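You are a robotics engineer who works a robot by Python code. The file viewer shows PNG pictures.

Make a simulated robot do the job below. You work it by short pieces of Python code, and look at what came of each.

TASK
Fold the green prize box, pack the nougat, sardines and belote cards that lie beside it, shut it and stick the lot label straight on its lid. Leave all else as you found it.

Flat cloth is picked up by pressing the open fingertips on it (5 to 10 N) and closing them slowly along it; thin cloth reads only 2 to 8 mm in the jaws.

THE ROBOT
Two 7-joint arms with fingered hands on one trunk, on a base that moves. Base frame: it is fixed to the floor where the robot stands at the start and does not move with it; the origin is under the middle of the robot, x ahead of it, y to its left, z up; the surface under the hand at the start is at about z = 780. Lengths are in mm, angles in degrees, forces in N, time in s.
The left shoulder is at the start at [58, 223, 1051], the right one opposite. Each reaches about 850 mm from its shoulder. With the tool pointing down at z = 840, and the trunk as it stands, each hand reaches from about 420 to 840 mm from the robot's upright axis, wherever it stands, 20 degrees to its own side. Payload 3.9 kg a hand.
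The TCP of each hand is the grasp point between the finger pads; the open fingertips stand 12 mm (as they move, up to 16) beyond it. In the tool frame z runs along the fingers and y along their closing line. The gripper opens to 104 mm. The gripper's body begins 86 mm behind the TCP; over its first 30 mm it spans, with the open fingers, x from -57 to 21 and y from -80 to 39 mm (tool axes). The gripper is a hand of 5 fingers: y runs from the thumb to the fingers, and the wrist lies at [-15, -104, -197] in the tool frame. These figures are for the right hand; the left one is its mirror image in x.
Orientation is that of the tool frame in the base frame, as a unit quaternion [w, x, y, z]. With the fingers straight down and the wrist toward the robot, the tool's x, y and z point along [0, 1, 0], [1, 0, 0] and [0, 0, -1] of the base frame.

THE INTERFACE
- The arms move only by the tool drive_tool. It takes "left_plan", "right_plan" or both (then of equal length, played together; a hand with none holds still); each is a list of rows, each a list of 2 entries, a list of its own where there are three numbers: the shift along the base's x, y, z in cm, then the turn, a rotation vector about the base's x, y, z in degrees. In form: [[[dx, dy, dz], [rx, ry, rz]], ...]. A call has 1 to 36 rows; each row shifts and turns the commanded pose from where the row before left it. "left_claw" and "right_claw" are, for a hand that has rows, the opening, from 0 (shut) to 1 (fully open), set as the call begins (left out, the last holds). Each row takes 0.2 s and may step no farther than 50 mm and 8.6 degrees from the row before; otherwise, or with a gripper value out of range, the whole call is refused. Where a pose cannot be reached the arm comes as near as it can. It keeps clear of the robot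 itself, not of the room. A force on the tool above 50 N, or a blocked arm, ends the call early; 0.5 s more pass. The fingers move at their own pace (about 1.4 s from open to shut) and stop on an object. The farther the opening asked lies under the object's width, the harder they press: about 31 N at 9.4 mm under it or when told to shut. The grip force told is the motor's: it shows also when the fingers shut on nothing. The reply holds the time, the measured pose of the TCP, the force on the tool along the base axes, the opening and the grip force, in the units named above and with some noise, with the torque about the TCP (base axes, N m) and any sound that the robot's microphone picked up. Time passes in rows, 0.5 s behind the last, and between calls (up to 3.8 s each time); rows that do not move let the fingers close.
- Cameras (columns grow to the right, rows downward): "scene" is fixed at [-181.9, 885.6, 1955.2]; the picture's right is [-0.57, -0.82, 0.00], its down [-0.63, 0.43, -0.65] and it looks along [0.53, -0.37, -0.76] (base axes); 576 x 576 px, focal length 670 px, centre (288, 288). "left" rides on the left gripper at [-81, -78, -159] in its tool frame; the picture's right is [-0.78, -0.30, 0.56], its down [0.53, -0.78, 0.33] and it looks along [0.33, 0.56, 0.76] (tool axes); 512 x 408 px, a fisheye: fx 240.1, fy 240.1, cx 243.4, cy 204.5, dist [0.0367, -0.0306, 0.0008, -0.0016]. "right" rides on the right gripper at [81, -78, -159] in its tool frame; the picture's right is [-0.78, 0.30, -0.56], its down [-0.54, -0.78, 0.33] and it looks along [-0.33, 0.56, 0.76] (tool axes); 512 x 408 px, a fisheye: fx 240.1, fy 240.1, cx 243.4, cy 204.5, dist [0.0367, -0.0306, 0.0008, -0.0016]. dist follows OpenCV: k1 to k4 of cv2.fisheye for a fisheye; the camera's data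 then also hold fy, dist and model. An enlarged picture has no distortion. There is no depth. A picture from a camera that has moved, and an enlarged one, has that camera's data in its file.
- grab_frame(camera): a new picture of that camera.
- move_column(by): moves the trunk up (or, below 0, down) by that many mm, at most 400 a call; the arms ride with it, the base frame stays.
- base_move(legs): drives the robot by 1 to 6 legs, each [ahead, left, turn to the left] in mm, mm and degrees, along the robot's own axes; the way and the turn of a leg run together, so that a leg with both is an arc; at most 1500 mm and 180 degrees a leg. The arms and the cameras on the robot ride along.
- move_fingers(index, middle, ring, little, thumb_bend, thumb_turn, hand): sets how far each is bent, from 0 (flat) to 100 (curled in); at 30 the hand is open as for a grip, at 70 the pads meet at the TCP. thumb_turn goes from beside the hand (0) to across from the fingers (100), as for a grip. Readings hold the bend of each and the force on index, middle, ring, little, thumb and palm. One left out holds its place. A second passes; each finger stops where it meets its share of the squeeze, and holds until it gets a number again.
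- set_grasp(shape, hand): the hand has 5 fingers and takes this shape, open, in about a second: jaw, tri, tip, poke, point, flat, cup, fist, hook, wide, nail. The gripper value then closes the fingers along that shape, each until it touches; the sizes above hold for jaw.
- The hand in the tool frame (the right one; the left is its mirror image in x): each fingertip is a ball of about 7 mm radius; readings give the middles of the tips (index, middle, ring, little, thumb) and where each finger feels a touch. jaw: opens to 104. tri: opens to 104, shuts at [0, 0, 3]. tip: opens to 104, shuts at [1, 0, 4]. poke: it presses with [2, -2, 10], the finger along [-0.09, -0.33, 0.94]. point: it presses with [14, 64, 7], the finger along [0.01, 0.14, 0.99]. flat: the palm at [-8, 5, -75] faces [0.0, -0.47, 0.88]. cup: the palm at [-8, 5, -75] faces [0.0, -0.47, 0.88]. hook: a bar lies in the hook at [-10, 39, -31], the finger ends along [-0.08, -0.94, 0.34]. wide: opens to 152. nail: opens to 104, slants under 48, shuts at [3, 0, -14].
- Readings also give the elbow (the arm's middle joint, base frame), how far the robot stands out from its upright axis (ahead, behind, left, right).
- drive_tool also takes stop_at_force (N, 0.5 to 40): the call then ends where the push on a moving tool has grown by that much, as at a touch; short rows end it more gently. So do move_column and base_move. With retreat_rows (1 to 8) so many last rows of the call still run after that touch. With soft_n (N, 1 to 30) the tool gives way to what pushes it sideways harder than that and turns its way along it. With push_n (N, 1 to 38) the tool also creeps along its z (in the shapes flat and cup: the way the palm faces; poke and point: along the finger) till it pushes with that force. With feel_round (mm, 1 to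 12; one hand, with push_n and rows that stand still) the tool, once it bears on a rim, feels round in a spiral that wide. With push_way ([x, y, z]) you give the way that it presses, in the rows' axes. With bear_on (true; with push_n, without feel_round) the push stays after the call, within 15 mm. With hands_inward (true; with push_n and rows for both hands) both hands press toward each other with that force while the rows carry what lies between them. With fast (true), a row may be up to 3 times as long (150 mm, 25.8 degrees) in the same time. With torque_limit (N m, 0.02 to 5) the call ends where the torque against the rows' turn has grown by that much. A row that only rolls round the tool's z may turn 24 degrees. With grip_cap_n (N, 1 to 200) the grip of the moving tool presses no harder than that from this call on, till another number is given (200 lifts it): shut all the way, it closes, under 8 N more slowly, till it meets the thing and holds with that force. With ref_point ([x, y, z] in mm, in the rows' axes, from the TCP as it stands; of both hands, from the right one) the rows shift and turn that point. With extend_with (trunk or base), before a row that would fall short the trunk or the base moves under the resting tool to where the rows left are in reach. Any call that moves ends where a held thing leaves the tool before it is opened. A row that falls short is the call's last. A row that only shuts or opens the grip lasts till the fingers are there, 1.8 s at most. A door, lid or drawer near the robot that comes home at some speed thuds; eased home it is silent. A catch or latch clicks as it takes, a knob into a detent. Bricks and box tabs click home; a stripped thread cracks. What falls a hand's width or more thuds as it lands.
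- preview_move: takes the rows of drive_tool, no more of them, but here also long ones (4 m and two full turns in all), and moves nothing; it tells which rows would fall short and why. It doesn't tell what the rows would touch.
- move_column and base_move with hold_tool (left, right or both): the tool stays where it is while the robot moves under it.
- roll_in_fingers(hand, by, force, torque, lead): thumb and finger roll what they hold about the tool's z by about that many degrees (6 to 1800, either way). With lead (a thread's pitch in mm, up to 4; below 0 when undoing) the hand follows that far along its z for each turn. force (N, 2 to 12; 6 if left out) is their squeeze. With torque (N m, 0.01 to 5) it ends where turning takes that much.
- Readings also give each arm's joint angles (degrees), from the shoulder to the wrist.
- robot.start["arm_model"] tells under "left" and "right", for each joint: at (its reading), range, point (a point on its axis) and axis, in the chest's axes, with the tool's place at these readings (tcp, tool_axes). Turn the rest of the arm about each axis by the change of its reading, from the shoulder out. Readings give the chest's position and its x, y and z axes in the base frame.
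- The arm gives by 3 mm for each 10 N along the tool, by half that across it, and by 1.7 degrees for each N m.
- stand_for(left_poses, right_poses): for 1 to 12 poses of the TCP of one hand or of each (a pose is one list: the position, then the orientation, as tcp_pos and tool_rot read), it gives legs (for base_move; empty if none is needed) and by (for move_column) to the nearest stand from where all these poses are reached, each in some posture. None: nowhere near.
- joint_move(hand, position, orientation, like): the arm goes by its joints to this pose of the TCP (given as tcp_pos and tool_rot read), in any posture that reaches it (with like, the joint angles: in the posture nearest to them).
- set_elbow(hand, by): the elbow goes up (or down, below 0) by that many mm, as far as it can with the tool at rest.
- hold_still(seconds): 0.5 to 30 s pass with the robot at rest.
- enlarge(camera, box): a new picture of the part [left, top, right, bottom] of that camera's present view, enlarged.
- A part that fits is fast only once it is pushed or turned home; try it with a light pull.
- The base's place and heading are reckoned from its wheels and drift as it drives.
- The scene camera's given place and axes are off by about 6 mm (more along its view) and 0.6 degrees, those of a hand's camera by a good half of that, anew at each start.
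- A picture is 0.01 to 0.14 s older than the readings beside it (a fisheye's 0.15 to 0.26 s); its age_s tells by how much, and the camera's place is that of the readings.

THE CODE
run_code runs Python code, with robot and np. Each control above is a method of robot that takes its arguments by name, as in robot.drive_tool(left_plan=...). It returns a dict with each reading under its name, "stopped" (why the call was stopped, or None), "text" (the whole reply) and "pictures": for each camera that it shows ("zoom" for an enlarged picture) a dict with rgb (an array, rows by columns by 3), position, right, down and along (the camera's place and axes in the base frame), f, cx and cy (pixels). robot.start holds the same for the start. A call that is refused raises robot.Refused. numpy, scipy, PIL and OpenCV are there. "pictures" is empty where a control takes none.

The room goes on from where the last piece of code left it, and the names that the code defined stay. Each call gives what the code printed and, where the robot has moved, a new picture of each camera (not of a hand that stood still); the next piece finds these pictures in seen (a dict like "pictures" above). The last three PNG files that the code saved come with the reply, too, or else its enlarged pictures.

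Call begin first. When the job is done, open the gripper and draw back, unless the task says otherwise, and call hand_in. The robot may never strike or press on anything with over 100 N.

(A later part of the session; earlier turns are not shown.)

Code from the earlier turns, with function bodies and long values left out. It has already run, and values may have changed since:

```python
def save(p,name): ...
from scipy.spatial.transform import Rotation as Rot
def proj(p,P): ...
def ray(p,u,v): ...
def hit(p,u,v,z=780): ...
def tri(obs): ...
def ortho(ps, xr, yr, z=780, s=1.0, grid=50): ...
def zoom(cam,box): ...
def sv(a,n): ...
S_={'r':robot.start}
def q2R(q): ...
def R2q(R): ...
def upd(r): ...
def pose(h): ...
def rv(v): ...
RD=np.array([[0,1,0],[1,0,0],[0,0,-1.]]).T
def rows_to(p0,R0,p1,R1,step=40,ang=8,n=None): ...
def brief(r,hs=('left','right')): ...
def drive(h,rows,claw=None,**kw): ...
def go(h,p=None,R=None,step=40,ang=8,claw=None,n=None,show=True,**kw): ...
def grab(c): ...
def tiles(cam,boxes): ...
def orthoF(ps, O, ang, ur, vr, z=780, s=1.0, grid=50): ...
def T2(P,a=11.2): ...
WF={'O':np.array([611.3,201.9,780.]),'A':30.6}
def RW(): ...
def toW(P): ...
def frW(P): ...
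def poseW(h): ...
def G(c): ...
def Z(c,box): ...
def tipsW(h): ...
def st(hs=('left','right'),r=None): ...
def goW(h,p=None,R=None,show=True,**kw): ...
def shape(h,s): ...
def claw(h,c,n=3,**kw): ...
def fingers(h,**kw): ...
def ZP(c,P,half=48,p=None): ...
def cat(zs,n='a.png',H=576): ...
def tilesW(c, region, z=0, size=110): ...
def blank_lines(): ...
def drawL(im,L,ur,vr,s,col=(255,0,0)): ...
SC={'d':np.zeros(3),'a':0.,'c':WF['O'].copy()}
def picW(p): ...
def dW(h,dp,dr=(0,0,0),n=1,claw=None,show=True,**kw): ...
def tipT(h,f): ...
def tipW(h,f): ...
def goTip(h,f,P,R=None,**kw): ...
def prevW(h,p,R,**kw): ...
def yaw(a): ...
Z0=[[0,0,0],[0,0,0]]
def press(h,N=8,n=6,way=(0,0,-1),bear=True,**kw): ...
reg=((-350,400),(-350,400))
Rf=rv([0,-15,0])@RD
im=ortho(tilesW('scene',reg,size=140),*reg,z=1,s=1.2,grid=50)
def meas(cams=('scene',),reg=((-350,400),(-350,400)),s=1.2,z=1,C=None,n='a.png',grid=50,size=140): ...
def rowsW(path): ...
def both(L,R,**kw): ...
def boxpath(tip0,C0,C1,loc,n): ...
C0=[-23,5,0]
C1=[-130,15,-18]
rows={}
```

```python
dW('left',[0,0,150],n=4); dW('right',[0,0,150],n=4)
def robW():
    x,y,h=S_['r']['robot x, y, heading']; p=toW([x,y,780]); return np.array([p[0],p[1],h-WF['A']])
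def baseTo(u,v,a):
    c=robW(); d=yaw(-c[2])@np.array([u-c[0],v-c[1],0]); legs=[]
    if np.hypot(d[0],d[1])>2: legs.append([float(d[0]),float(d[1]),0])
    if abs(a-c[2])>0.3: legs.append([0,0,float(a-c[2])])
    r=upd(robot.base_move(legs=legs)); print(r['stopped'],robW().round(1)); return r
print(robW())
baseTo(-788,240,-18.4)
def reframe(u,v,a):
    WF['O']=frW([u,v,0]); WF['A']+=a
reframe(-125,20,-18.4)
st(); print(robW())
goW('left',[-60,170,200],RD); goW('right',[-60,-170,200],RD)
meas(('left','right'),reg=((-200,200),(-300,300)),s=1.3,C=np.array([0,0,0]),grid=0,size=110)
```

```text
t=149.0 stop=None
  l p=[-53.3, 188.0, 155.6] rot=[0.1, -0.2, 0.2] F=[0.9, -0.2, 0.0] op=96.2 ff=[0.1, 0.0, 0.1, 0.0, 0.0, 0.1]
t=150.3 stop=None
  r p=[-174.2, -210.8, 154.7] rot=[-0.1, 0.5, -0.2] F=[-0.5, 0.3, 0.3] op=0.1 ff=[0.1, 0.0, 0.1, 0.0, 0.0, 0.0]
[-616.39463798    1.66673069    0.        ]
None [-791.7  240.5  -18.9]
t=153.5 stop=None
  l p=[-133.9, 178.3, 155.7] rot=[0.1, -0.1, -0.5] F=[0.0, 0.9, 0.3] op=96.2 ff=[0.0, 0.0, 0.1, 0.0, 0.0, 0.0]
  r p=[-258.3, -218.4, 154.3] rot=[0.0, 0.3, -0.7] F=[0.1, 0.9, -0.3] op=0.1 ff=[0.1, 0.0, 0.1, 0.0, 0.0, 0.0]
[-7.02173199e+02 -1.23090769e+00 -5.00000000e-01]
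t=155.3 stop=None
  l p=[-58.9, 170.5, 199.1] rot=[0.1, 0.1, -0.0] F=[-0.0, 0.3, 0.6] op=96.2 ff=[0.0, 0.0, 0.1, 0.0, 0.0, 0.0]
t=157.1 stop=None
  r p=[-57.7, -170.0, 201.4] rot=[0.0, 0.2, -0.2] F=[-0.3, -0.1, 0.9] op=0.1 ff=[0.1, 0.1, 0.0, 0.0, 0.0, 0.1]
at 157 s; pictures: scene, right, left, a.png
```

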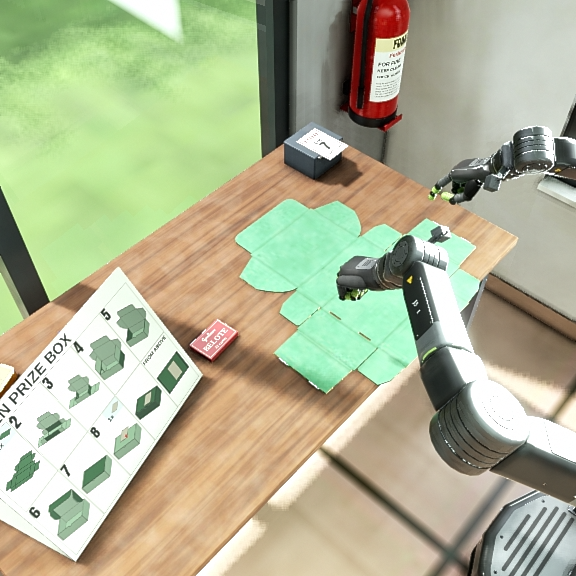

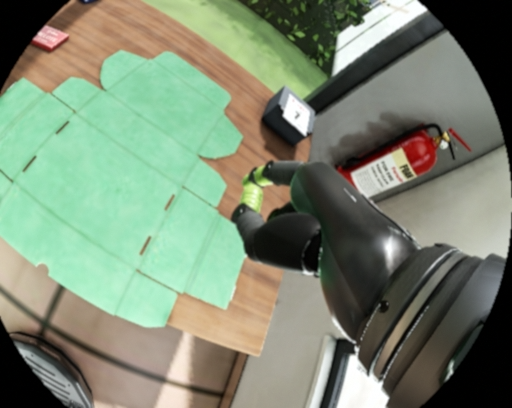

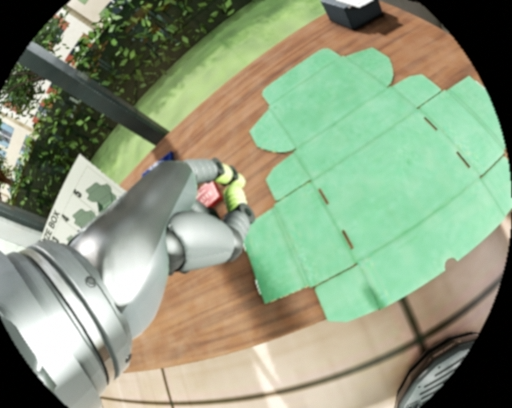

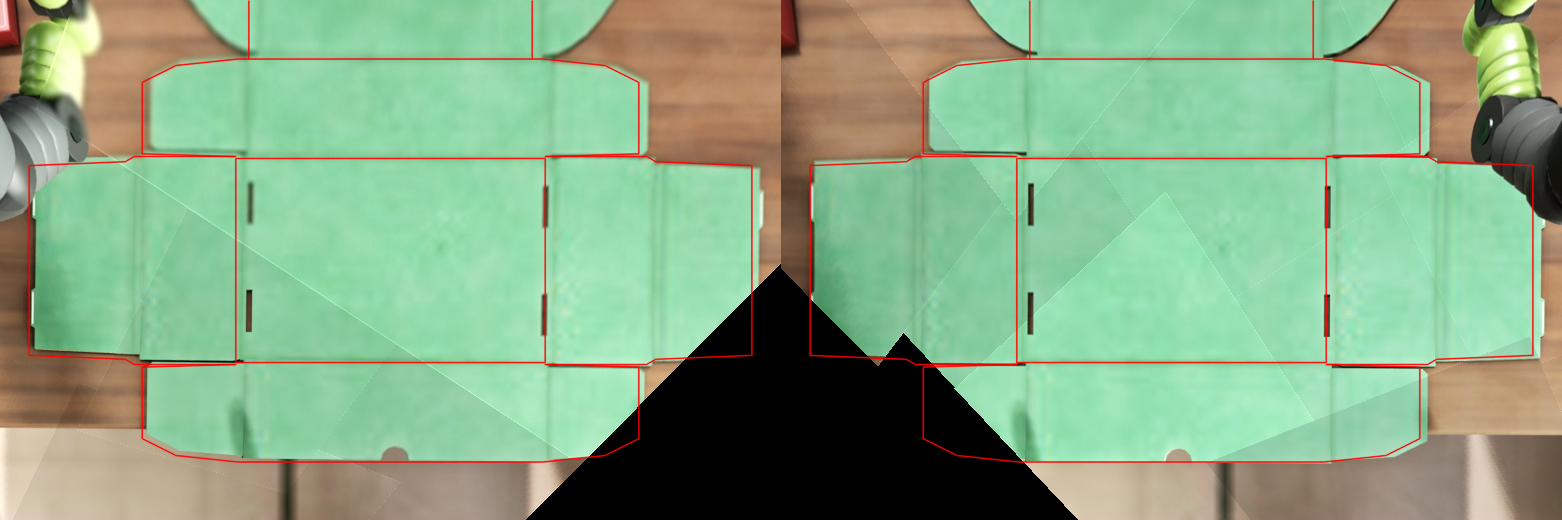

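```python
reframe(0.8,-5.5,-0.55)
CMD={}
def sync(h=None,n=3):
    ps={'left':[],'right':[]}
    for i in range(n):
        r=upd(robot.hold_still(seconds=0.5))
        for k in ps: ps[k].append(pose(k))
    for k in ([h] if h else ps):
        CMD[k]=(np.mean([a for a,b in ps[k]],0),Rot.from_matrix([b for a,b in ps[k]]).mean().as_matrix())
def cmdW(h): return toW(CMD[h][0]),RW().T@CMD[h][1]
def run(plans,claws=None,**kw):
    a={h+'_plan':rows for h,rows in plans.items()}
    for h,c in (claws or {}).items():
        if c is not None: a[h+'_claw']=c
    r=upd(robot.drive_tool(**a,**kw))
    for h,rows in plans.items():
        p,R=CMD[h]
        for dp,dr in rows: p=p+10*np.array(dp); R=rv(dr)@R
        pm,Rm=pose(h); F=np.array(r[h+'_wrist_force'])
        e=np.linalg.norm(p-pm); ea=np.degrees(Rot.from_matrix(R@Rm.T).magnitude())
        if r['stopped'] or 'push_n' in kw or 'soft_n' in kw or 'ref_point' in kw or e>4.5+0.45*np.linalg.norm(F) or ea>4:
            if not(r['stopped'] or 'push_n' in kw or 'soft_n' in kw): print('   (resync %s e=%.1f ea=%.1f)'%(h,e,ea), [l for l in r['text'].split('\n') if 'short' in l])
            p,R=(pm-0.2*F if np.linalg.norm(F)>2 else pm),Rm
        CMD[h]=(p,R)
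    return r
def drive(h,rows,claw=None,**kw): return run({h:rows},{h:claw},**kw)
def both(L,R,**kw):
    r=run({'left':L,'right':R},**kw); st(); return r
def go(h,p=None,R=None,step=40,ang=8,claw=None,n=None,show=True,**kw):
    p0,R0=CMD[h]
    rows=rows_to(p0,R0,p0 if p is None else p,R0 if R is None else R,step,ang,n)
    while rows:
        r=drive(h,rows[:36],claw,**kw); rows=rows[36:]
        if r['stopped']: break
    return r
def goTip(h,f,P,R=None,**kw):
    if R is None: R=cmdW(h)[1]
    return goW(h,np.asarray(P,float)-R@tipT(h,f),R,**kw)
def follow(h,path,show=True,step=30,ang=8,**kw):
    # path: list of (tcp,R) in W
    p0,R0=CMD[h]; rows=[]
    for p,R in path:
        p1,R1=frW(p),RW()@R; rows+=rows_to(p0,R0,p1,R1,step,ang); p0,R0=p1,R1
    while rows:
        r=drive(h,rows[:36],**kw); rows=rows[36:]
        if r['stopped']: break
    if show: st(h)
    return r
def pitch(a): return rv([0,-a,0])   # + = fingers swing forward/up
def settle(t=1.0): return upd(robot.hold_still(seconds=t))
def thumbpose(h):
    shape(h,'nail'); claw(h,0.35,5); fingers(h,index=93); settle(1.0); print(h,S_['r'][h+'_bend'],S_['r'][h+'_fingertips'])
sync()
shape('left','jaw'); thumbpose('right')
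RL=yaw(-25)@RD
goTip('left','thumb',[10,105,35],RL)
print(tipsW('left').round(1))
Rr=pitch(25)@RD
goTip('right','thumb',[-200,-35,60],Rr)
print(tipsW('right').round(1),toW(S_['r']['right_elbow']))
```

```text
right [93.0, 93.0, 95.0, 96.0, 46.0, 100.0] [[4.6, -14.5, -44.3], [-9.0, -3.9, -46.5], [-24.7, -7.6, -55.1], [-37.0, -7.5, -62.5], [2.4, -25.8, -14.7]]
   (resync left e=186.6 ea=20.9) ['left hand out of reach, approached as far as the arm can: row 2 (row 2: joint 1, 2 at its end (1 is at the shoulder); short by 32.0 mm and 4.0 degrees)']
t=166.8 stop=None
  l p=[-42.2, 158.9, 169.1] rot=[-0.3, -0.2, -4.1] F=[0.1, -0.8, 0.0] op=101.7 ff=[0.0, 0.0, 0.0, 0.0, 0.1, 0.1]
[[  15.8  148.5  166.5]
 [  17.6  165.4  166. ]
 [  18.9  181.8  169.2]
 [  17.3  198.4  187.6]
 [-101.3  163.1  166.6]]
t=168.6 stop=None
  r p=[-171.6, -39.1, 57.0] rot=[-0.2, -25.1, 0.0] F=[-0.3, 0.4, 1.0] op=17.6 ff=[0.0, 0.0, 0.1, 0.0, 0.1, 0.0]
[[-203.6  -34.4   90.9]
 [-194.9  -47.9   97.5]
 [-201.9  -63.6  103.7]
 [-205.   -75.9  110.5]
 [-201.2  -36.7   59.3]] [-346.38636456 -354.70698577  213.2       ]
at 169 s; pictures: scene, right, left
```

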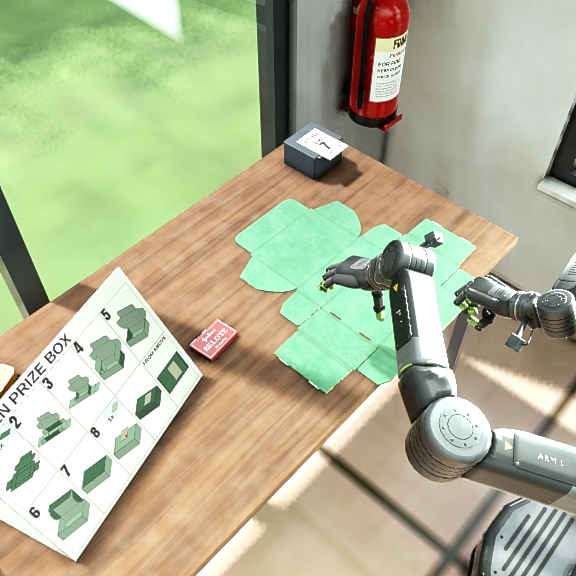

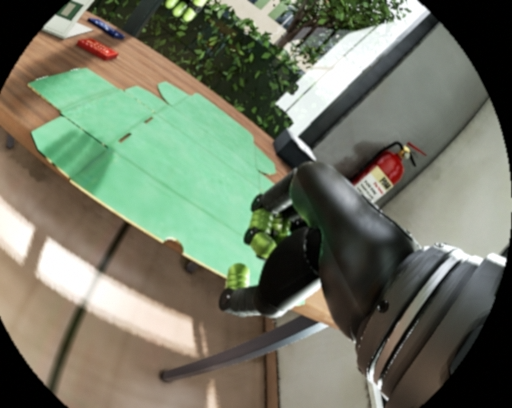

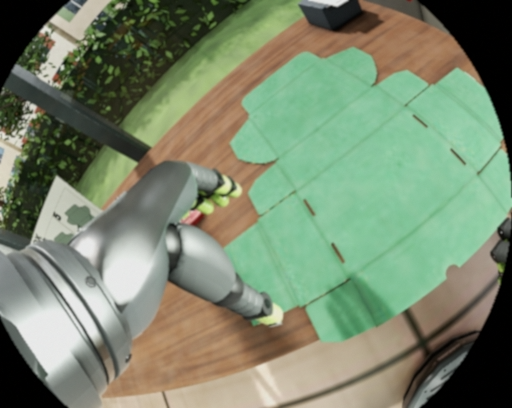

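```python
print(S_['r']['left_joint angles'],toW(S_['r']['left_elbow']),S_['r']['right_joint angles'])
LIKE={'left':[88.4,43.5,-38.6,113.5,62.9,-113.5,48.7],'right':[87.2,39.1,-48.5,116.0,-121.7,108.8,-122.4]}
def jm(h,p,R,like=None):
    a=dict(hand=h,position=frW(p).tolist(),orientation=R2q(RW()@R))
    if like is not None: a['like']=list(like)
    r=upd(robot.joint_move(**a)); CMD[h]=(frW(p),RW()@R); st(h); print('  j',r[h+'_joint angles'],'elbow',toW(r[h+'_elbow']).round()); return r
def J(h): print('  j',h,S_['r'][h+'_joint angles'],'elbow',toW(S_['r'][h+'_elbow']).round())
r=upd(robot.set_elbow(hand='left',by=-120)); print(r['text'][-300:]); J('left')
```

```text
[-65.6, 146.4, 85.3, 80.0, 75.4, -68.0, 46.2] [-371.94360746  383.9767878   335.7       ] [89.8, 26.8, -94.2, 120.9, -164.3, 93.1, -85.4]
.5]
right_elbow: [231.4, -267.8, 992.8]
trunk travel left (down, up): [-171.0, 220.0]
robot x, y, heading: [-195.6, -2.0, 13.0]
stands out: [740.0, 424.0, 458.0, 414.0]
chest position: [-173.9, 0.7, 1052.8]
chest axes: [[0.9592, 0.2226, -0.1745], [-0.2261, 0.9741, -0.0005], [0.1699, 0.0399, 0.9847]]
  j left [-65.6, 146.4, 85.3, 80.0, 75.4, -68.0, 46.2] elbow [-372.  384.  336.]
at 169 s; pictures: scene
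```

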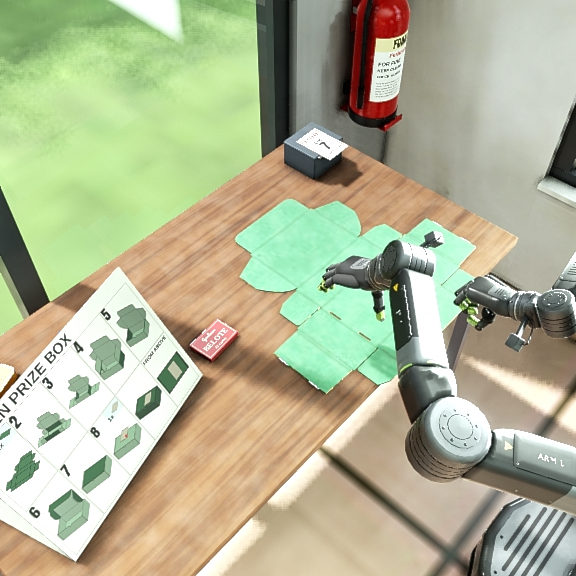

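```python
goW('left',[-150,250,250],yaw(10)@RD); J('left')
goW('left',[-420,560,250],yaw(55)@RD); J('left')
try:
    jm('left',[-330,480,250],yaw(40)@RD,LIKE['left'])
except robot.Refused as e: print('refused',e)
```

```text
t=170.5 stop=None
  l p=[-149.0, 248.4, 251.2] rot=[0.3, -0.2, 9.9] F=[-0.3, 0.4, 0.0] op=101.7 ff=[0.0, 0.0, 0.1, 0.1, 0.0, 0.0]
  j left [-42.9, 129.7, 73.7, 101.8, 83.1, -79.0, 60.3] elbow [-463.  459.  400.]
t=174.0 stop=None
  l p=[-419.4, 558.8, 250.8] rot=[0.3, 0.2, 54.7] F=[-0.2, -1.4, -0.5] op=101.7 ff=[0.0, 0.1, 0.0, 0.0, 0.0, 0.1]
  j left [-49.2, 75.4, 104.3, 119.8, 67.9, -115.2, 52.2] elbow [-705.  542.  240.]
t=178.9 stop=None
  l p=[-328.6, 479.3, 251.0] rot=[-0.2, 0.0, 40.0] F=[0.6, 0.3, 1.6] op=101.7 ff=[0.1, 0.1, 0.0, 0.0, 0.1, 0.1]
  j [-67.2, 88.1, 111.9, 119.9, 72.9, -104.7, 58.2] elbow [-650.  548.  289.]
at 179 s; pictures: scene, left
```

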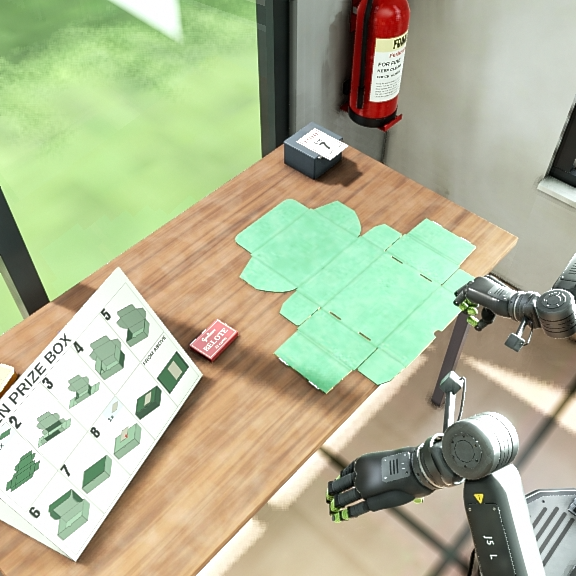

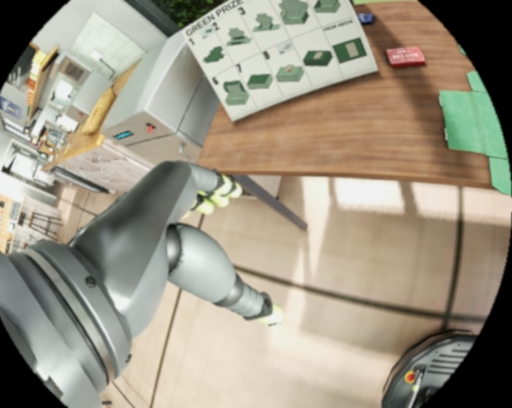

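```python
from scipy.optimize import least_squares
AM=robot.start['arm_model']
def chest():
    r=S_['r']; return np.array(r['chest position']),np.array(r['chest axes']).T
def fk(h,q,allpts=False):
    m=AM[h]; Rr=np.eye(3); t=np.zeros(3); pts=[]
    for i in range(7):
        a=np.array(m['axis'][i]); p=np.array(m['point'][i])
        pts.append(Rr@p+t)
        Ri=rv(a/np.linalg.norm(a)*(q[i]-m['at'][i])); ti=p-Ri@p
        t=Rr@ti+t; Rr=Rr@Ri
    c,Rc=chest()
    P=toW(c+Rc@(Rr@np.array(m['tcp'])+t)); R=RW().T@Rc@Rr@np.array(m['tool_axes']).T
    if allpts: return P,R,toW(c+np.array(pts)@Rc.T)
    return P,R
def ik(h,p,R,q0,w=0.02,margin=2):
    rg=np.array(AM[h]['range']); q0=np.array(q0,float)
    def f(q):
        P,Rq=fk(h,q); return np.r_[P-p,3*np.degrees(Rot.from_matrix(Rq@R.T).as_rotvec()),w*(q-q0)]
    s=least_squares(f,np.clip(q0,rg[:,0]+margin+.1,rg[:,1]-margin-.1),bounds=(rg[:,0]+margin,rg[:,1]-margin))
    return s.x,np.linalg.norm(s.fun[:6])
for h in ('left','right'): print(fk(h,S_['r'][h+'_joint angles'])[0],poseW(h)[0])
for p,a in (([-330,480,250],40),([-250,400,230],20),([-200,300,200],0),([-330,480,180],30)):
    q,e=ik('left',np.array(p),yaw(a)@RD,LIKE['left']); 
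    qa=np.array(S_['r']['left_joint angles'])
    dev=[fk('left',qa+(q-qa)*t)[0].round() for t in (0.25,0.5,0.75)]
    print(p,q.round(),round(e,2),dev)
```

```text
[-330.20360731  479.68818255  254.60769219] [-328.55386577  479.31460986  251.        ]
[-172.00626715  -38.74694038   62.2017663 ] [-171.08022209  -38.98798664   59.        ]
[-330, 480, 250] [  87.   93.  -44.  120.   73. -103.   59.] 0.01 [array([-323.,  470.,  252.]), array([-320.,  467.,  254.]), array([-323.,  472.,  255.])]
[-250, 400, 230] [  75.   74.  -33.  116.   67. -102.   49.] 0.01 [array([-335.,  495.,  237.]), array([-319.,  482.,  215.]), array([-285.,  444.,  209.])]
[-200, 300, 200] [ 74.  57. -35. 114.  63. -99.  39.] 0.01 [array([-346.,  512.,  219.]), array([-318.,  485.,  170.]), array([-254.,  400.,  160.])]
[-330, 480, 180] [  18.   64.   32.  125.   55. -113.   38.] 0.02 [array([-359.,  516.,  245.]), array([-374.,  530.,  220.]), array([-364.,  518.,  192.])]
at 179 s; pictures: none, as the robot has not moved
```

```python
q,e=ik('left',np.array([-250,400,230]),yaw(20)@RD,LIKE['left'])
try:
    r=jm('left',[-250,400,230],yaw(20)@RD,q); print(r['text'][-400:])
except robot.Refused as e: print('refused',e)
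```

```text
t=184.2 stop=None
  l p=[-249.6, 399.3, 229.3] rot=[0.1, 0.1, 19.8] F=[0.0, 0.1, 0.8] op=101.7 ff=[0.1, 0.0, 0.0, 0.1, 0.1, 0.1]
  j [74.2, 73.1, -31.6, 116.3, 66.9, -102.8, 48.5] elbow [-546.  528.  256.]
-7.5, -62.5], [2.4, -25.8, -14.7]]
right_joint angles: [92.0, 26.3, -100.9, 118.7, -163.9, 89.4, -80.0]
right_elbow: [227.8, -264.6, 1026.4]
trunk travel left (down, up): [-186.0, 206.0]
robot x, y, heading: [-195.6, -2.0, 13.0]
stands out: [560.0, 420.0, 610.0, 414.0]
chest position: [-180.5, 1.1, 1069.2]
chest axes: [[0.963, 0.2233, -0.1511], [-0.2261, 0.9741, -0.0015], [0.1468, 0.0356, 0.9885]]
at 184 s; pictures: scene, left
```

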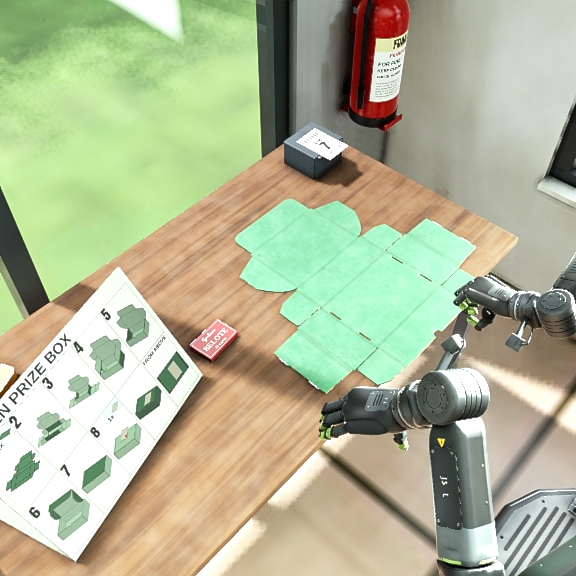

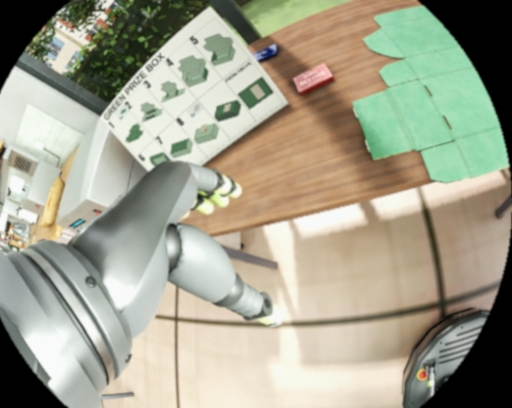

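```python
meas(('scene',),reg=((-200,400),(-300,300)),s=1.5,C=np.array([0,0,0]),grid=0,size=110)
sync()
goW('left',[-60,200,150],RD); J('left')
RL=yaw(-25)@RD
goTip('left','thumb',[0,105,30],RL); J('left')
print(tipsW('left').round(1))
dW('left',[0,0,-26],n=13,stop_at_force=2)
press('left',14,n=6); print(tipsW('left').round(1))
goTip('right','thumb',[-185,-35,-14],Rr); J('right')
print(tipsW('right').round(1))
```

```text
t=187.8 stop=None
  l p=[-61.1, 197.7, 148.6] rot=[0.2, 0.3, 0.5] F=[0.2, 0.5, -0.9] op=101.7 ff=[0.1, 0.0, 0.0, 0.0, 0.0, 0.0]
  j left [82.3, 32.3, -49.0, 86.7, 46.5, -91.4, 37.4] elbow [-374.  385.  204.]
t=190.5 stop=None
  l p=[52.6, 80.1, 33.7] rot=[-0.1, 0.1, -24.8] F=[0.2, -0.7, 0.0] op=101.7 ff=[0.1, 0.1, 0.0, 0.0, 0.0, 0.1]
  j left [85.8, 4.7, -52.2, 32.8, 54.6, -59.7, -4.5] elbow [-329.  233.  208.]
[[103.2  50.   32.2]
 [110.9  65.1  30.3]
 [117.9  79.9  33.6]
 [122.3  95.9  52.1]
 [ -1.1 105.   31.5]]
t=193.3 stop=stopped in row 11 (left hand): the force on the tool changed by as much as was asked; the commanded pose now lies on the row's line, as far along as the tool got
  l p=[53.5, 80.6, 14.3] rot=[-0.1, -0.1, -24.8] F=[-1.3, -0.5, -0.2] op=101.3 ff=[0.1, 0.1, 0.1, 0.1, 0.0, 0.1]
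t=195.0 stop=None
  l p=[55.1, 79.7, 12.7] rot=[-0.3, -1.7, -24.9] F=[-5.5, 0.5, 13.4] op=100.9 ff=[0.1, 12.5, 0.1, 0.0, 1.3, 0.0]
[[105.7  49.4  13. ]
 [111.8  65.6  11.1]
 [120.4  79.4  14.5]
 [124.2  95.6  32.9]
 [ -0.3 104.6   9.7]]
t=196.1 stop=None
  r p=[-154.8, -39.2, -18.6] rot=[-0.0, -25.2, 0.2] F=[0.0, -0.7, -1.2] op=17.6 ff=[0.0, 0.0, 0.1, 0.0, 0.1, 0.1]
  j right [100.4, 18.5, -122.1, 110.7, -164.5, 80.5, -61.2] elbow [-333. -315.  269.]
[[-186.8  -34.7   15.3]
 [-178.1  -48.2   21.8]
 [-185.   -63.9   28.1]
 [-188.   -76.2   34.8]
 [-184.4  -36.9  -16.3]]
at 196 s; pictures: scene, right, left, a.png
```

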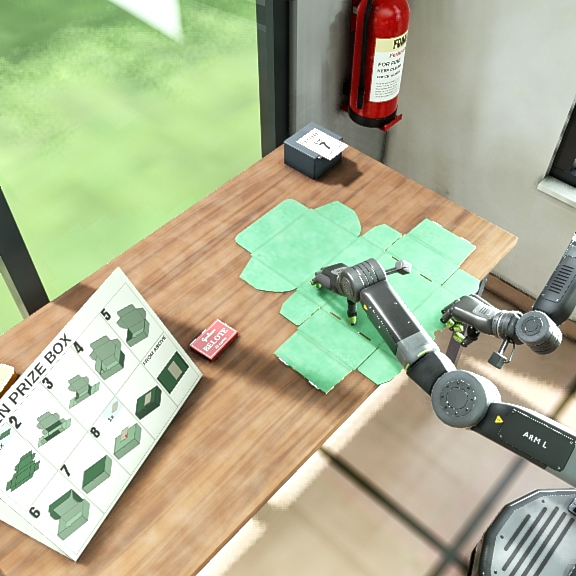

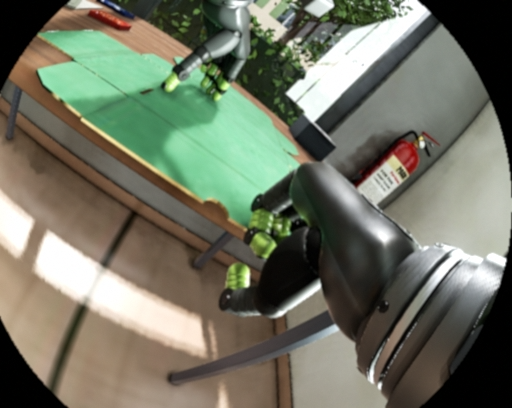

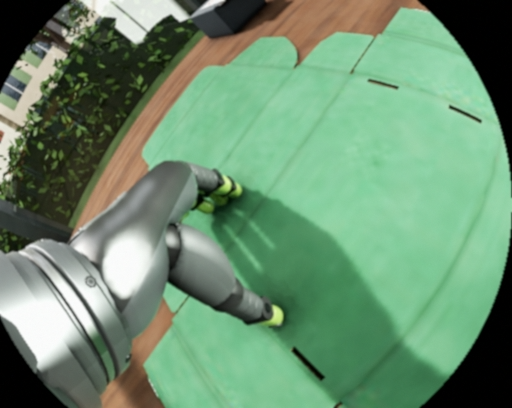

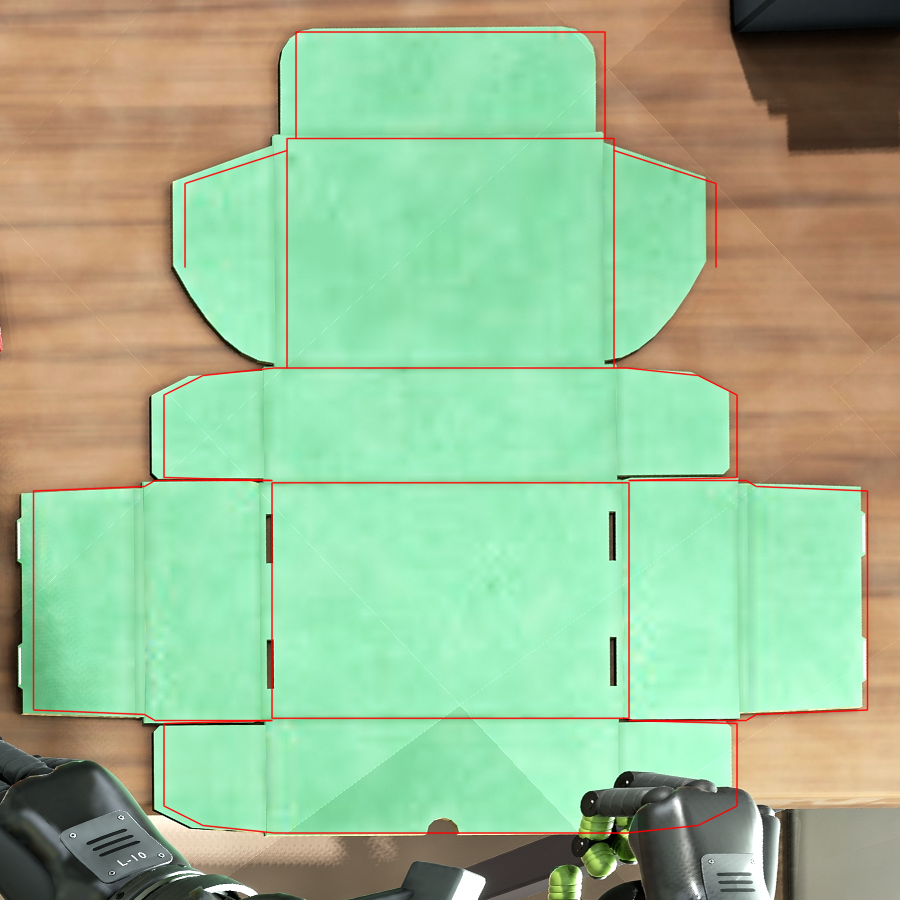

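```python
def scfix(du,dv,da):
    # apply correction (in W) on top of existing
    M=rv([0,0,da]); c=WF['O']; d=RW()@np.array([du,dv,0.])
    M0=rv([0,0,SC['a']]); t0=SC['c']-M0@SC['c']+SC['d']
    t1=c-M@c+d+M@t0
    SC['a']+=da; SC['c']=np.zeros(3); SC['d']=t1
scfix(0,-6,-0.45)
r=drive('left',[[[0,0,0],(RW()@yaw(-25)@np.array([0,-0.6,0])).tolist()]]*3+[Z0]*4,push_n=14,push_way=[0,0,-1],bear_on=True); st('left')
def arcP(hinge,d,r,off,th):
    # d: unit flat direction of panel from hinge; th in deg up from flat
    d=np.array(d,float); t=np.radians(th); up=np.array([0,0,1.])
    er=d*np.cos(t)+up*np.sin(t); en=-d*np.sin(t)+up*np.cos(t)
    return np.array(hinge,float)+r*er-off*en
Rr=pitch(25)@RD; tt=tipT('right','thumb')
goTip('right','thumb',[-165,-35,-11],Rr); goTip('right','thumb',[-144,-35,-11],Rr)
last=0
for th in (5,10,20,30,45,60):
    ths=np.linspace(last,th,max(2,int((th-last)/4)+1))[1:]; last=th
    r=follow('right',[(arcP([-78.5,-35,1],[-1,0,0],65,8,t)-Rr@tt,Rr) for t in ths],show=False)
    print(th,tipW('right','thumb').round(1),r['right_finger forces'],r['left_finger forces'],r['stopped'])
cat([ZP('scene',[-80,-20,30],70),ZP('right',[-100,40,30],110)])
```

```text
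t=198.1 stop=None
  l p=[55.7, 81.3, 12.7] rot=[-0.2, -1.8, -25.0] F=[0.7, 0.5, 13.9] op=93.8 ff=[0.0, 4.7, 0.0, 0.1, 9.3, 0.0]
t=199.7 stop=None
  r p=[-134.6, -39.6, -14.2] rot=[-0.1, -25.1, 0.1] F=[-0.5, -0.4, -0.3] op=17.6 ff=[0.1, 0.0, 0.1, 0.0, 0.0, 0.1]
t=200.5 stop=None
  r p=[-113.1, -38.4, -13.7] rot=[-0.1, -25.1, 0.1] F=[0.2, 0.1, -0.2] op=17.6 ff=[0.1, 0.0, 0.0, 0.0, 0.0, 0.0]
5 [-146.7  -36.3   -2.4] [0.0, 0.1, 0.0, 0.0, 1.5, 0.0] [0.0, 4.4, 0.1, 0.0, 9.6, 0.1] None
10 [-147.4  -35.9    4. ] [0.0, 0.1, 0.1, 0.0, 2.5, 0.1] [0.1, 7.3, 0.1, 0.0, 6.9, 0.1] None
20 [-143.   -36.3   12.1] [0.0, 0.0, 0.1, 0.0, 3.8, 0.0] [0.0, 5.4, 0.0, 0.0, 9.3, 0.1] None
30 [-141.1  -37.5   21.9] [0.0, 0.0, 0.1, 0.1, 4.5, 0.1] [0.0, 5.4, 0.0, 0.0, 9.5, 0.0] None
45 [-134.3  -38.    36.3] [0.0, 0.1, 0.1, 0.0, 5.3, 0.0] [0.1, 4.7, 0.0, 0.1, 9.6, 0.1] None
60 [-122.   -39.2   48.8] [0.0, 0.0, 0.0, 0.1, 5.1, 0.0] [0.0, 4.7, 0.0, 0.1, 9.1, 0.0] None
at 206 s; pictures: scene, right, left, a.png
```

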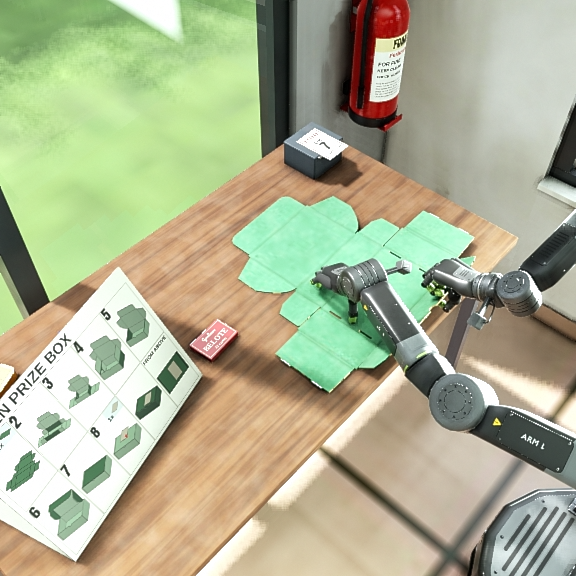

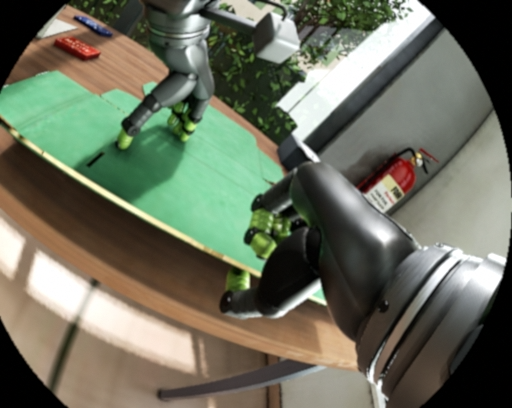

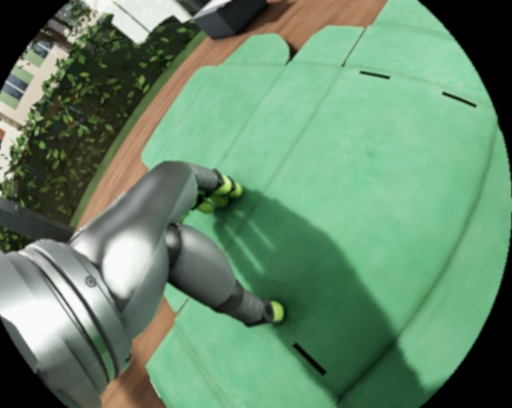

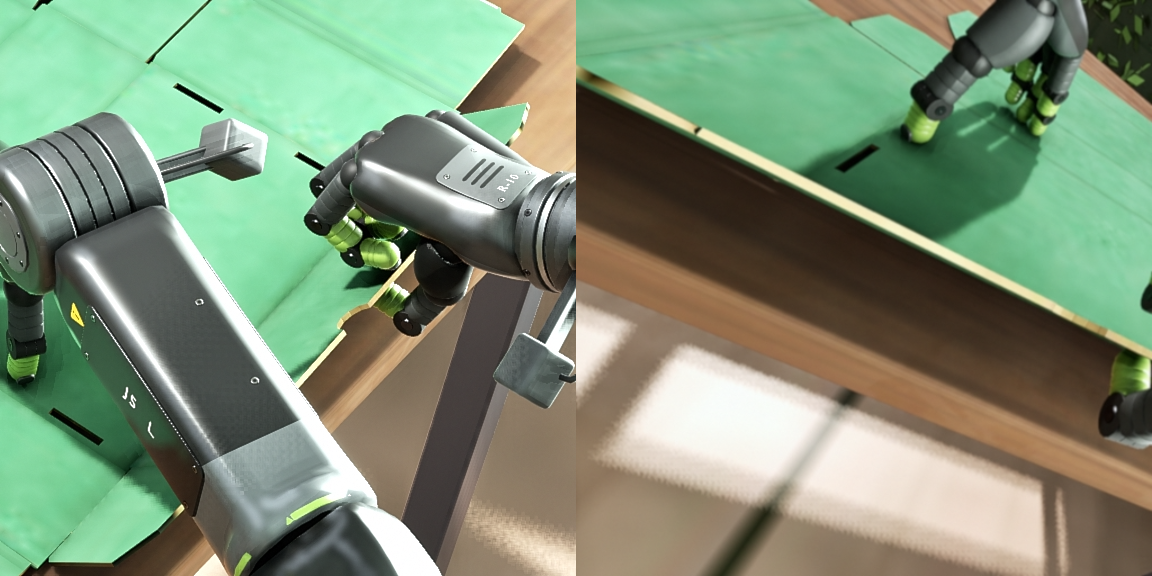

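```python
press('left',26,n=8); print(tipsW('left').round(1))
meas(('scene','left'),reg=((-200,400),(-300,300)),s=1.3,C=np.array([0,0,0]),grid=0,size=110)
```

```text
t=210.1 stop=None
  l p=[54.2, 79.0, 12.4] rot=[-0.2, -1.9, -24.7] F=[-0.5, 0.7, 25.9] op=91.5 ff=[0.0, 9.8, 0.1, 0.0, 15.9, 0.0]
[[104.9  48.8  13. ]
 [111.6  63.9  10.8]
 [119.5  78.9  14.5]
 [123.2  95.   33. ]
 [  1.6 103.4   9.3]]
at 213 s; pictures: scene, a.png
```

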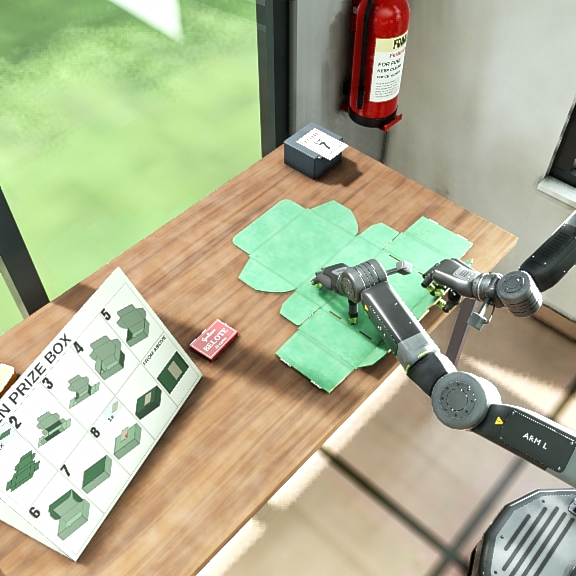

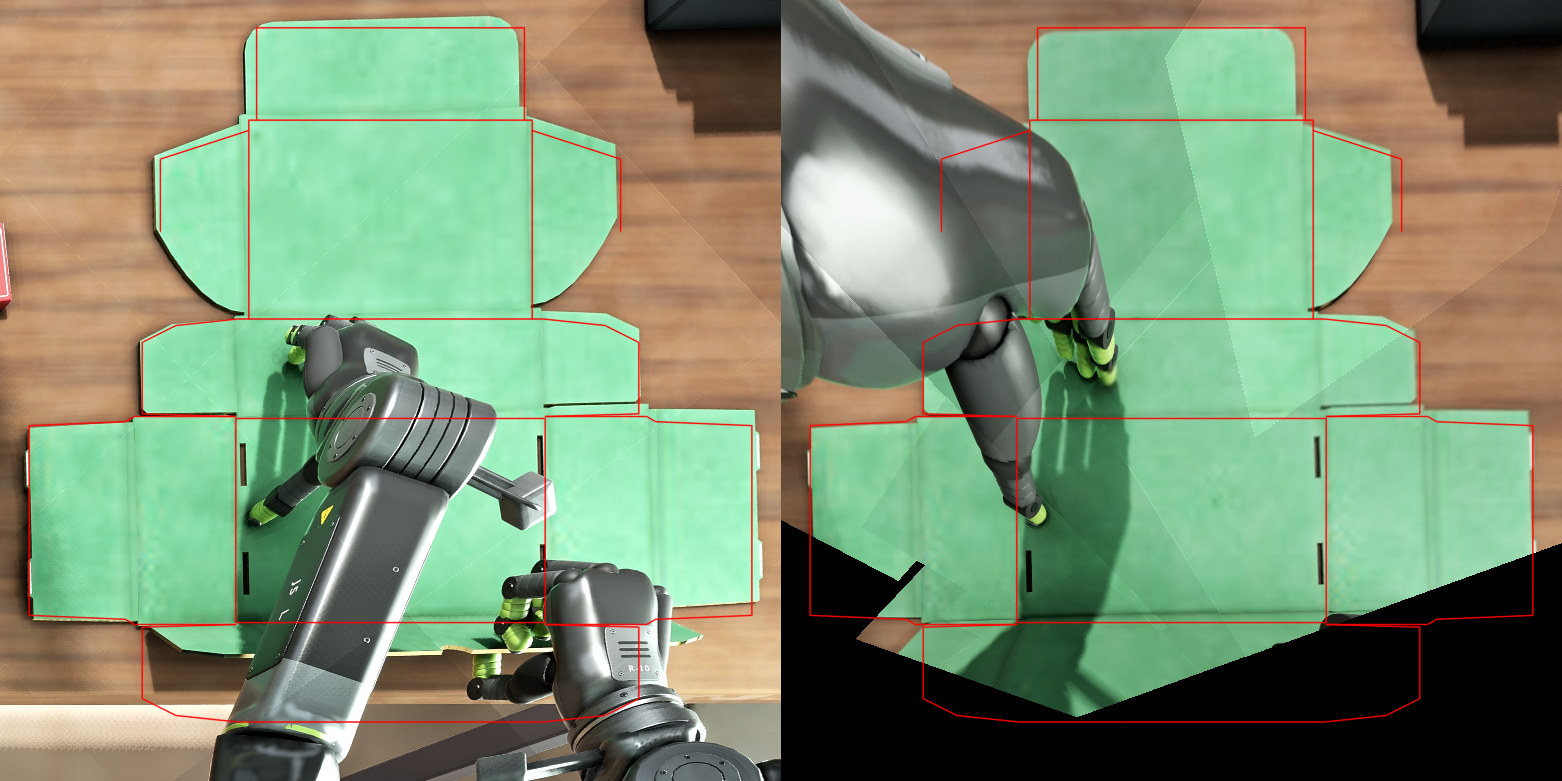

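```python
def angOf(P,hinge,d,off=8):
    q=np.array(P)-hinge; a=q@np.array(d,float); rho=np.hypot(a,q[2])
    return np.degrees(np.arctan2(q[2],a)+np.arcsin(off/rho)),np.sqrt(rho**2-off**2)
Hf=np.array([-73.7,-35,1]); df=[-1,0,0]
def sweep(h,f,H,d,R,tt,ths,r_=63,off=8,last=None,dth=5):
    for th in ths:
        if last is None: last=th
        ts=np.linspace(last,th,max(2,int(abs(th-last)/dth)+1))[1:]; last=th
        r=follow(h,[(arcP(H,d,r_,off,t)-(R(t) if callable(R) else R)@tt,(R(t) if callable(R) else R)) for t in ts],show=False)
        a,rr=angOf(tipW(h,f),H,d,off)
        o='left' if h=='right' else 'right'
        print('cmd %d  ang %.1f r %.0f'%(th,a,rr),r[h+'_finger forces'],(RW().T@np.array(r[h+'_wrist_force'])).round(1),'| other',r[o+'_finger forces'],r['stopped'] or '')
        if r['stopped']: break
    return r
sweep('right','thumb',Hf,df,Rr,tt,[70,85,100,90,80,70,60,50,40],last=60)
cat([ZP('scene',[-80,-20,30],70),ZP('right',[-100,40,30],110)])
```

```text
cmd 70  ang 66.0 r 65 [0.0, 0.0, 0.0, 0.0, 4.2, 0.1] [-4.2 -1.2 -0.5] | other [0.0, 7.2, 0.0, 0.0, 17.7, 0.0] 
cmd 85  ang 81.2 r 62 [0.1, 0.0, 0.0, 0.1, 4.5, 0.1] [-3.9  0.6 -1. ] | other [0.0, 4.6, 0.0, 0.1, 20.7, 0.0] 
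cmd 100  ang 96.3 r 60 [0.1, 0.0, 0.1, 0.0, 4.0, 0.1] [-3.2  0.5 -0.4] | other [0.0, 6.1, 0.0, 0.0, 18.8, 0.0] 
cmd 90  ang 88.2 r 62 [0.0, 0.0, 0.0, 0.0, 2.1, 0.0] [-2.7 -0.  -0.1] | other [0.1, 5.0, 0.0, 0.0, 19.6, 0.0] 
cmd 80  ang 77.1 r 63 [0.0, 0.1, 0.0, 0.0, 1.4, 0.0] [-1.6 -0.   0.1] | other [0.1, 6.5, 0.0, 0.1, 18.5, 0.0] 
cmd 70  ang 66.6 r 63 [0.0, 0.1, 0.0, 0.0, 0.4, 0.0] [-0.1 -0.2 -0.3] | other [0.0, 6.6, 0.0, 0.0, 18.2, 0.0] 
cmd 60  ang 58.4 r 63 [0.0, 0.1, 0.0, 0.0, 0.0, 0.0] [ 0.4 -0.6  0.1] | other [0.0, 4.5, 0.1, 0.1, 19.8, 0.0] 
cmd 50  ang 49.3 r 63 [0.6, 0.0, 0.0, 0.0, 0.1, 0.0] [0.5 0.8 0. ] | other [0.0, 6.6, 0.0, 0.0, 18.2, 0.1] 
cmd 40  ang 38.8 r 63 [1.3, 0.0, 0.0, 0.0, 0.0, 0.0] [0.  0.6 1.5] | other [0.0, 6.5, 0.0, 0.0, 18.3, 0.1]
at 223 s; pictures: scene, right, a.png
```

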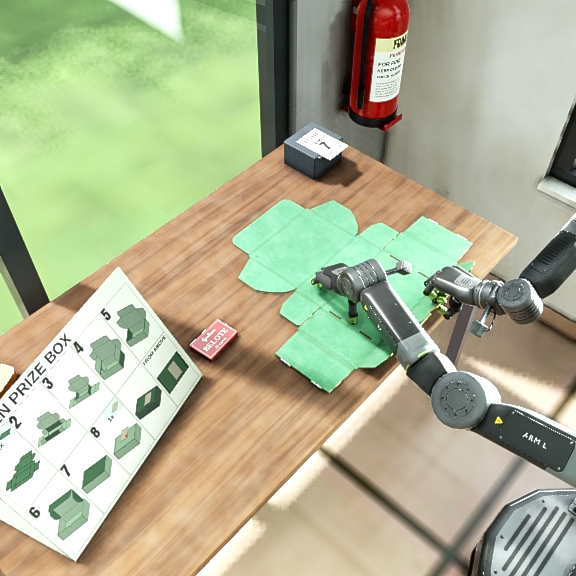

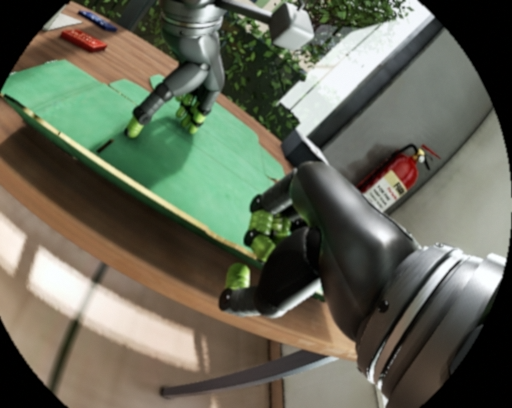

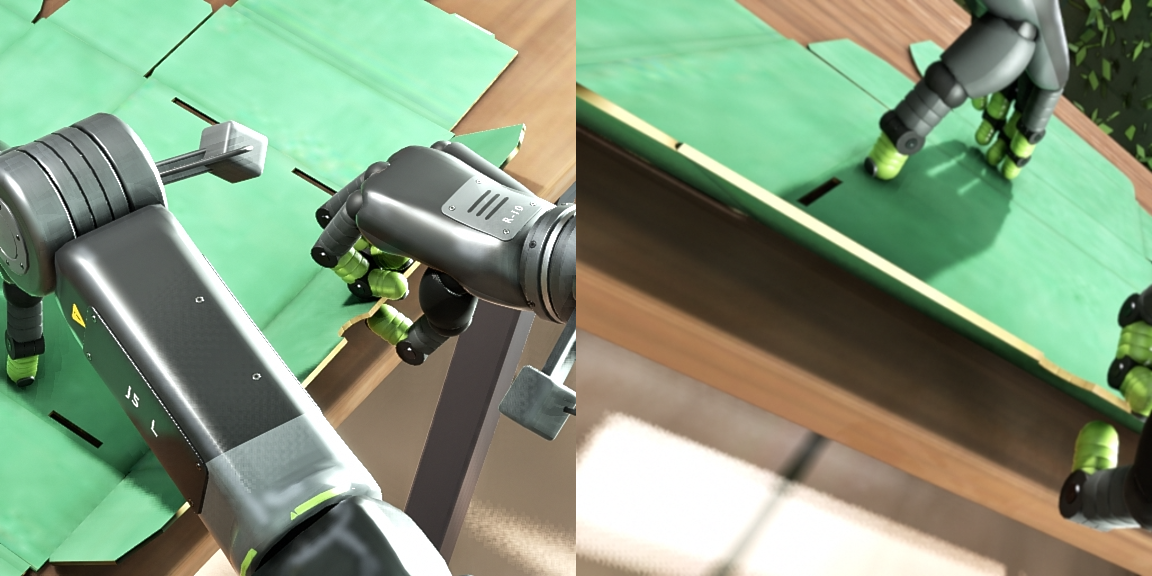

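```python
sweep('right','thumb',Hf,df,Rr,tt,[70,100,115,130,130,115,105,95,88,80],last=40)
def wallang(c,pix,H,d,L):
    pass
cat([ZP('scene',[-80,-20,30],70),ZP('right',[-100,40,30],110)])
```

```text
cmd 70  ang 67.8 r 64 [0.0, 0.1, 0.1, 0.0, 0.7, 0.0] [ 0.4 -0.2 -0.7] | other [0.1, 6.4, 0.1, 0.0, 18.3, 0.0] 
cmd 100  ang 95.8 r 64 [0.1, 0.1, 0.0, 0.0, 3.4, 0.0] [-4.2 -0.9 -1.5] | other [0.1, 6.5, 0.0, 0.0, 18.2, 0.1] 
cmd 115  ang 110.4 r 62 [0.0, 0.1, 0.1, 0.0, 4.0, 0.1] [-4.2  0.2  0.8] | other [0.1, 5.9, 0.0, 0.0, 18.7, 0.0] 
cmd 130  ang 126.6 r 61 [0.1, 0.1, 0.0, 0.0, 4.5, 0.1] [-5.1 -0.7  1.6] | other [0.1, 5.4, 0.0, 0.1, 19.1, 0.0] 
cmd 130  ang 126.6 r 61 [0.1, 0.0, 0.0, 0.1, 4.5, 0.0] [-5.6 -0.3  1.8] | other [0.1, 6.1, 0.0, 0.0, 18.3, 0.0] 
cmd 115  ang 113.7 r 63 [0.0, 0.1, 0.1, 0.0, 1.9, 0.0] [-1.5  0.6  1.5] | other [0.0, 6.1, 0.1, 0.0, 18.9, 0.1] 
cmd 105  ang 103.0 r 63 [0.0, 0.1, 0.1, 0.1, 1.7, 0.0] [-1.6  0.1  0.4] | other [0.1, 6.1, 0.0, 0.0, 18.5, 0.1] 
cmd 95  ang 93.7 r 63 [0.1, 0.1, 0.1, 0.0, 0.5, 0.0] [-0.1  0.2 -0.2] | other [0.1, 6.3, 0.0, 0.0, 18.6, 0.0] 
cmd 88  ang 86.2 r 63 [0.0, 0.0, 0.0, 0.0, 0.3, 0.0] [-0.3  0.1 -0.2] | other [0.0, 6.6, 0.0, 0.0, 18.3, 0.0] 
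cmd 80  ang 78.9 r 63 [0.0, 0.0, 0.0, 0.0, 0.1, 0.1] [-0.1 -0.3 -0.8] | other [0.0, 6.7, 0.0, 0.0, 18.0, 0.0]
at 236 s; pictures: scene, right, a.png
```

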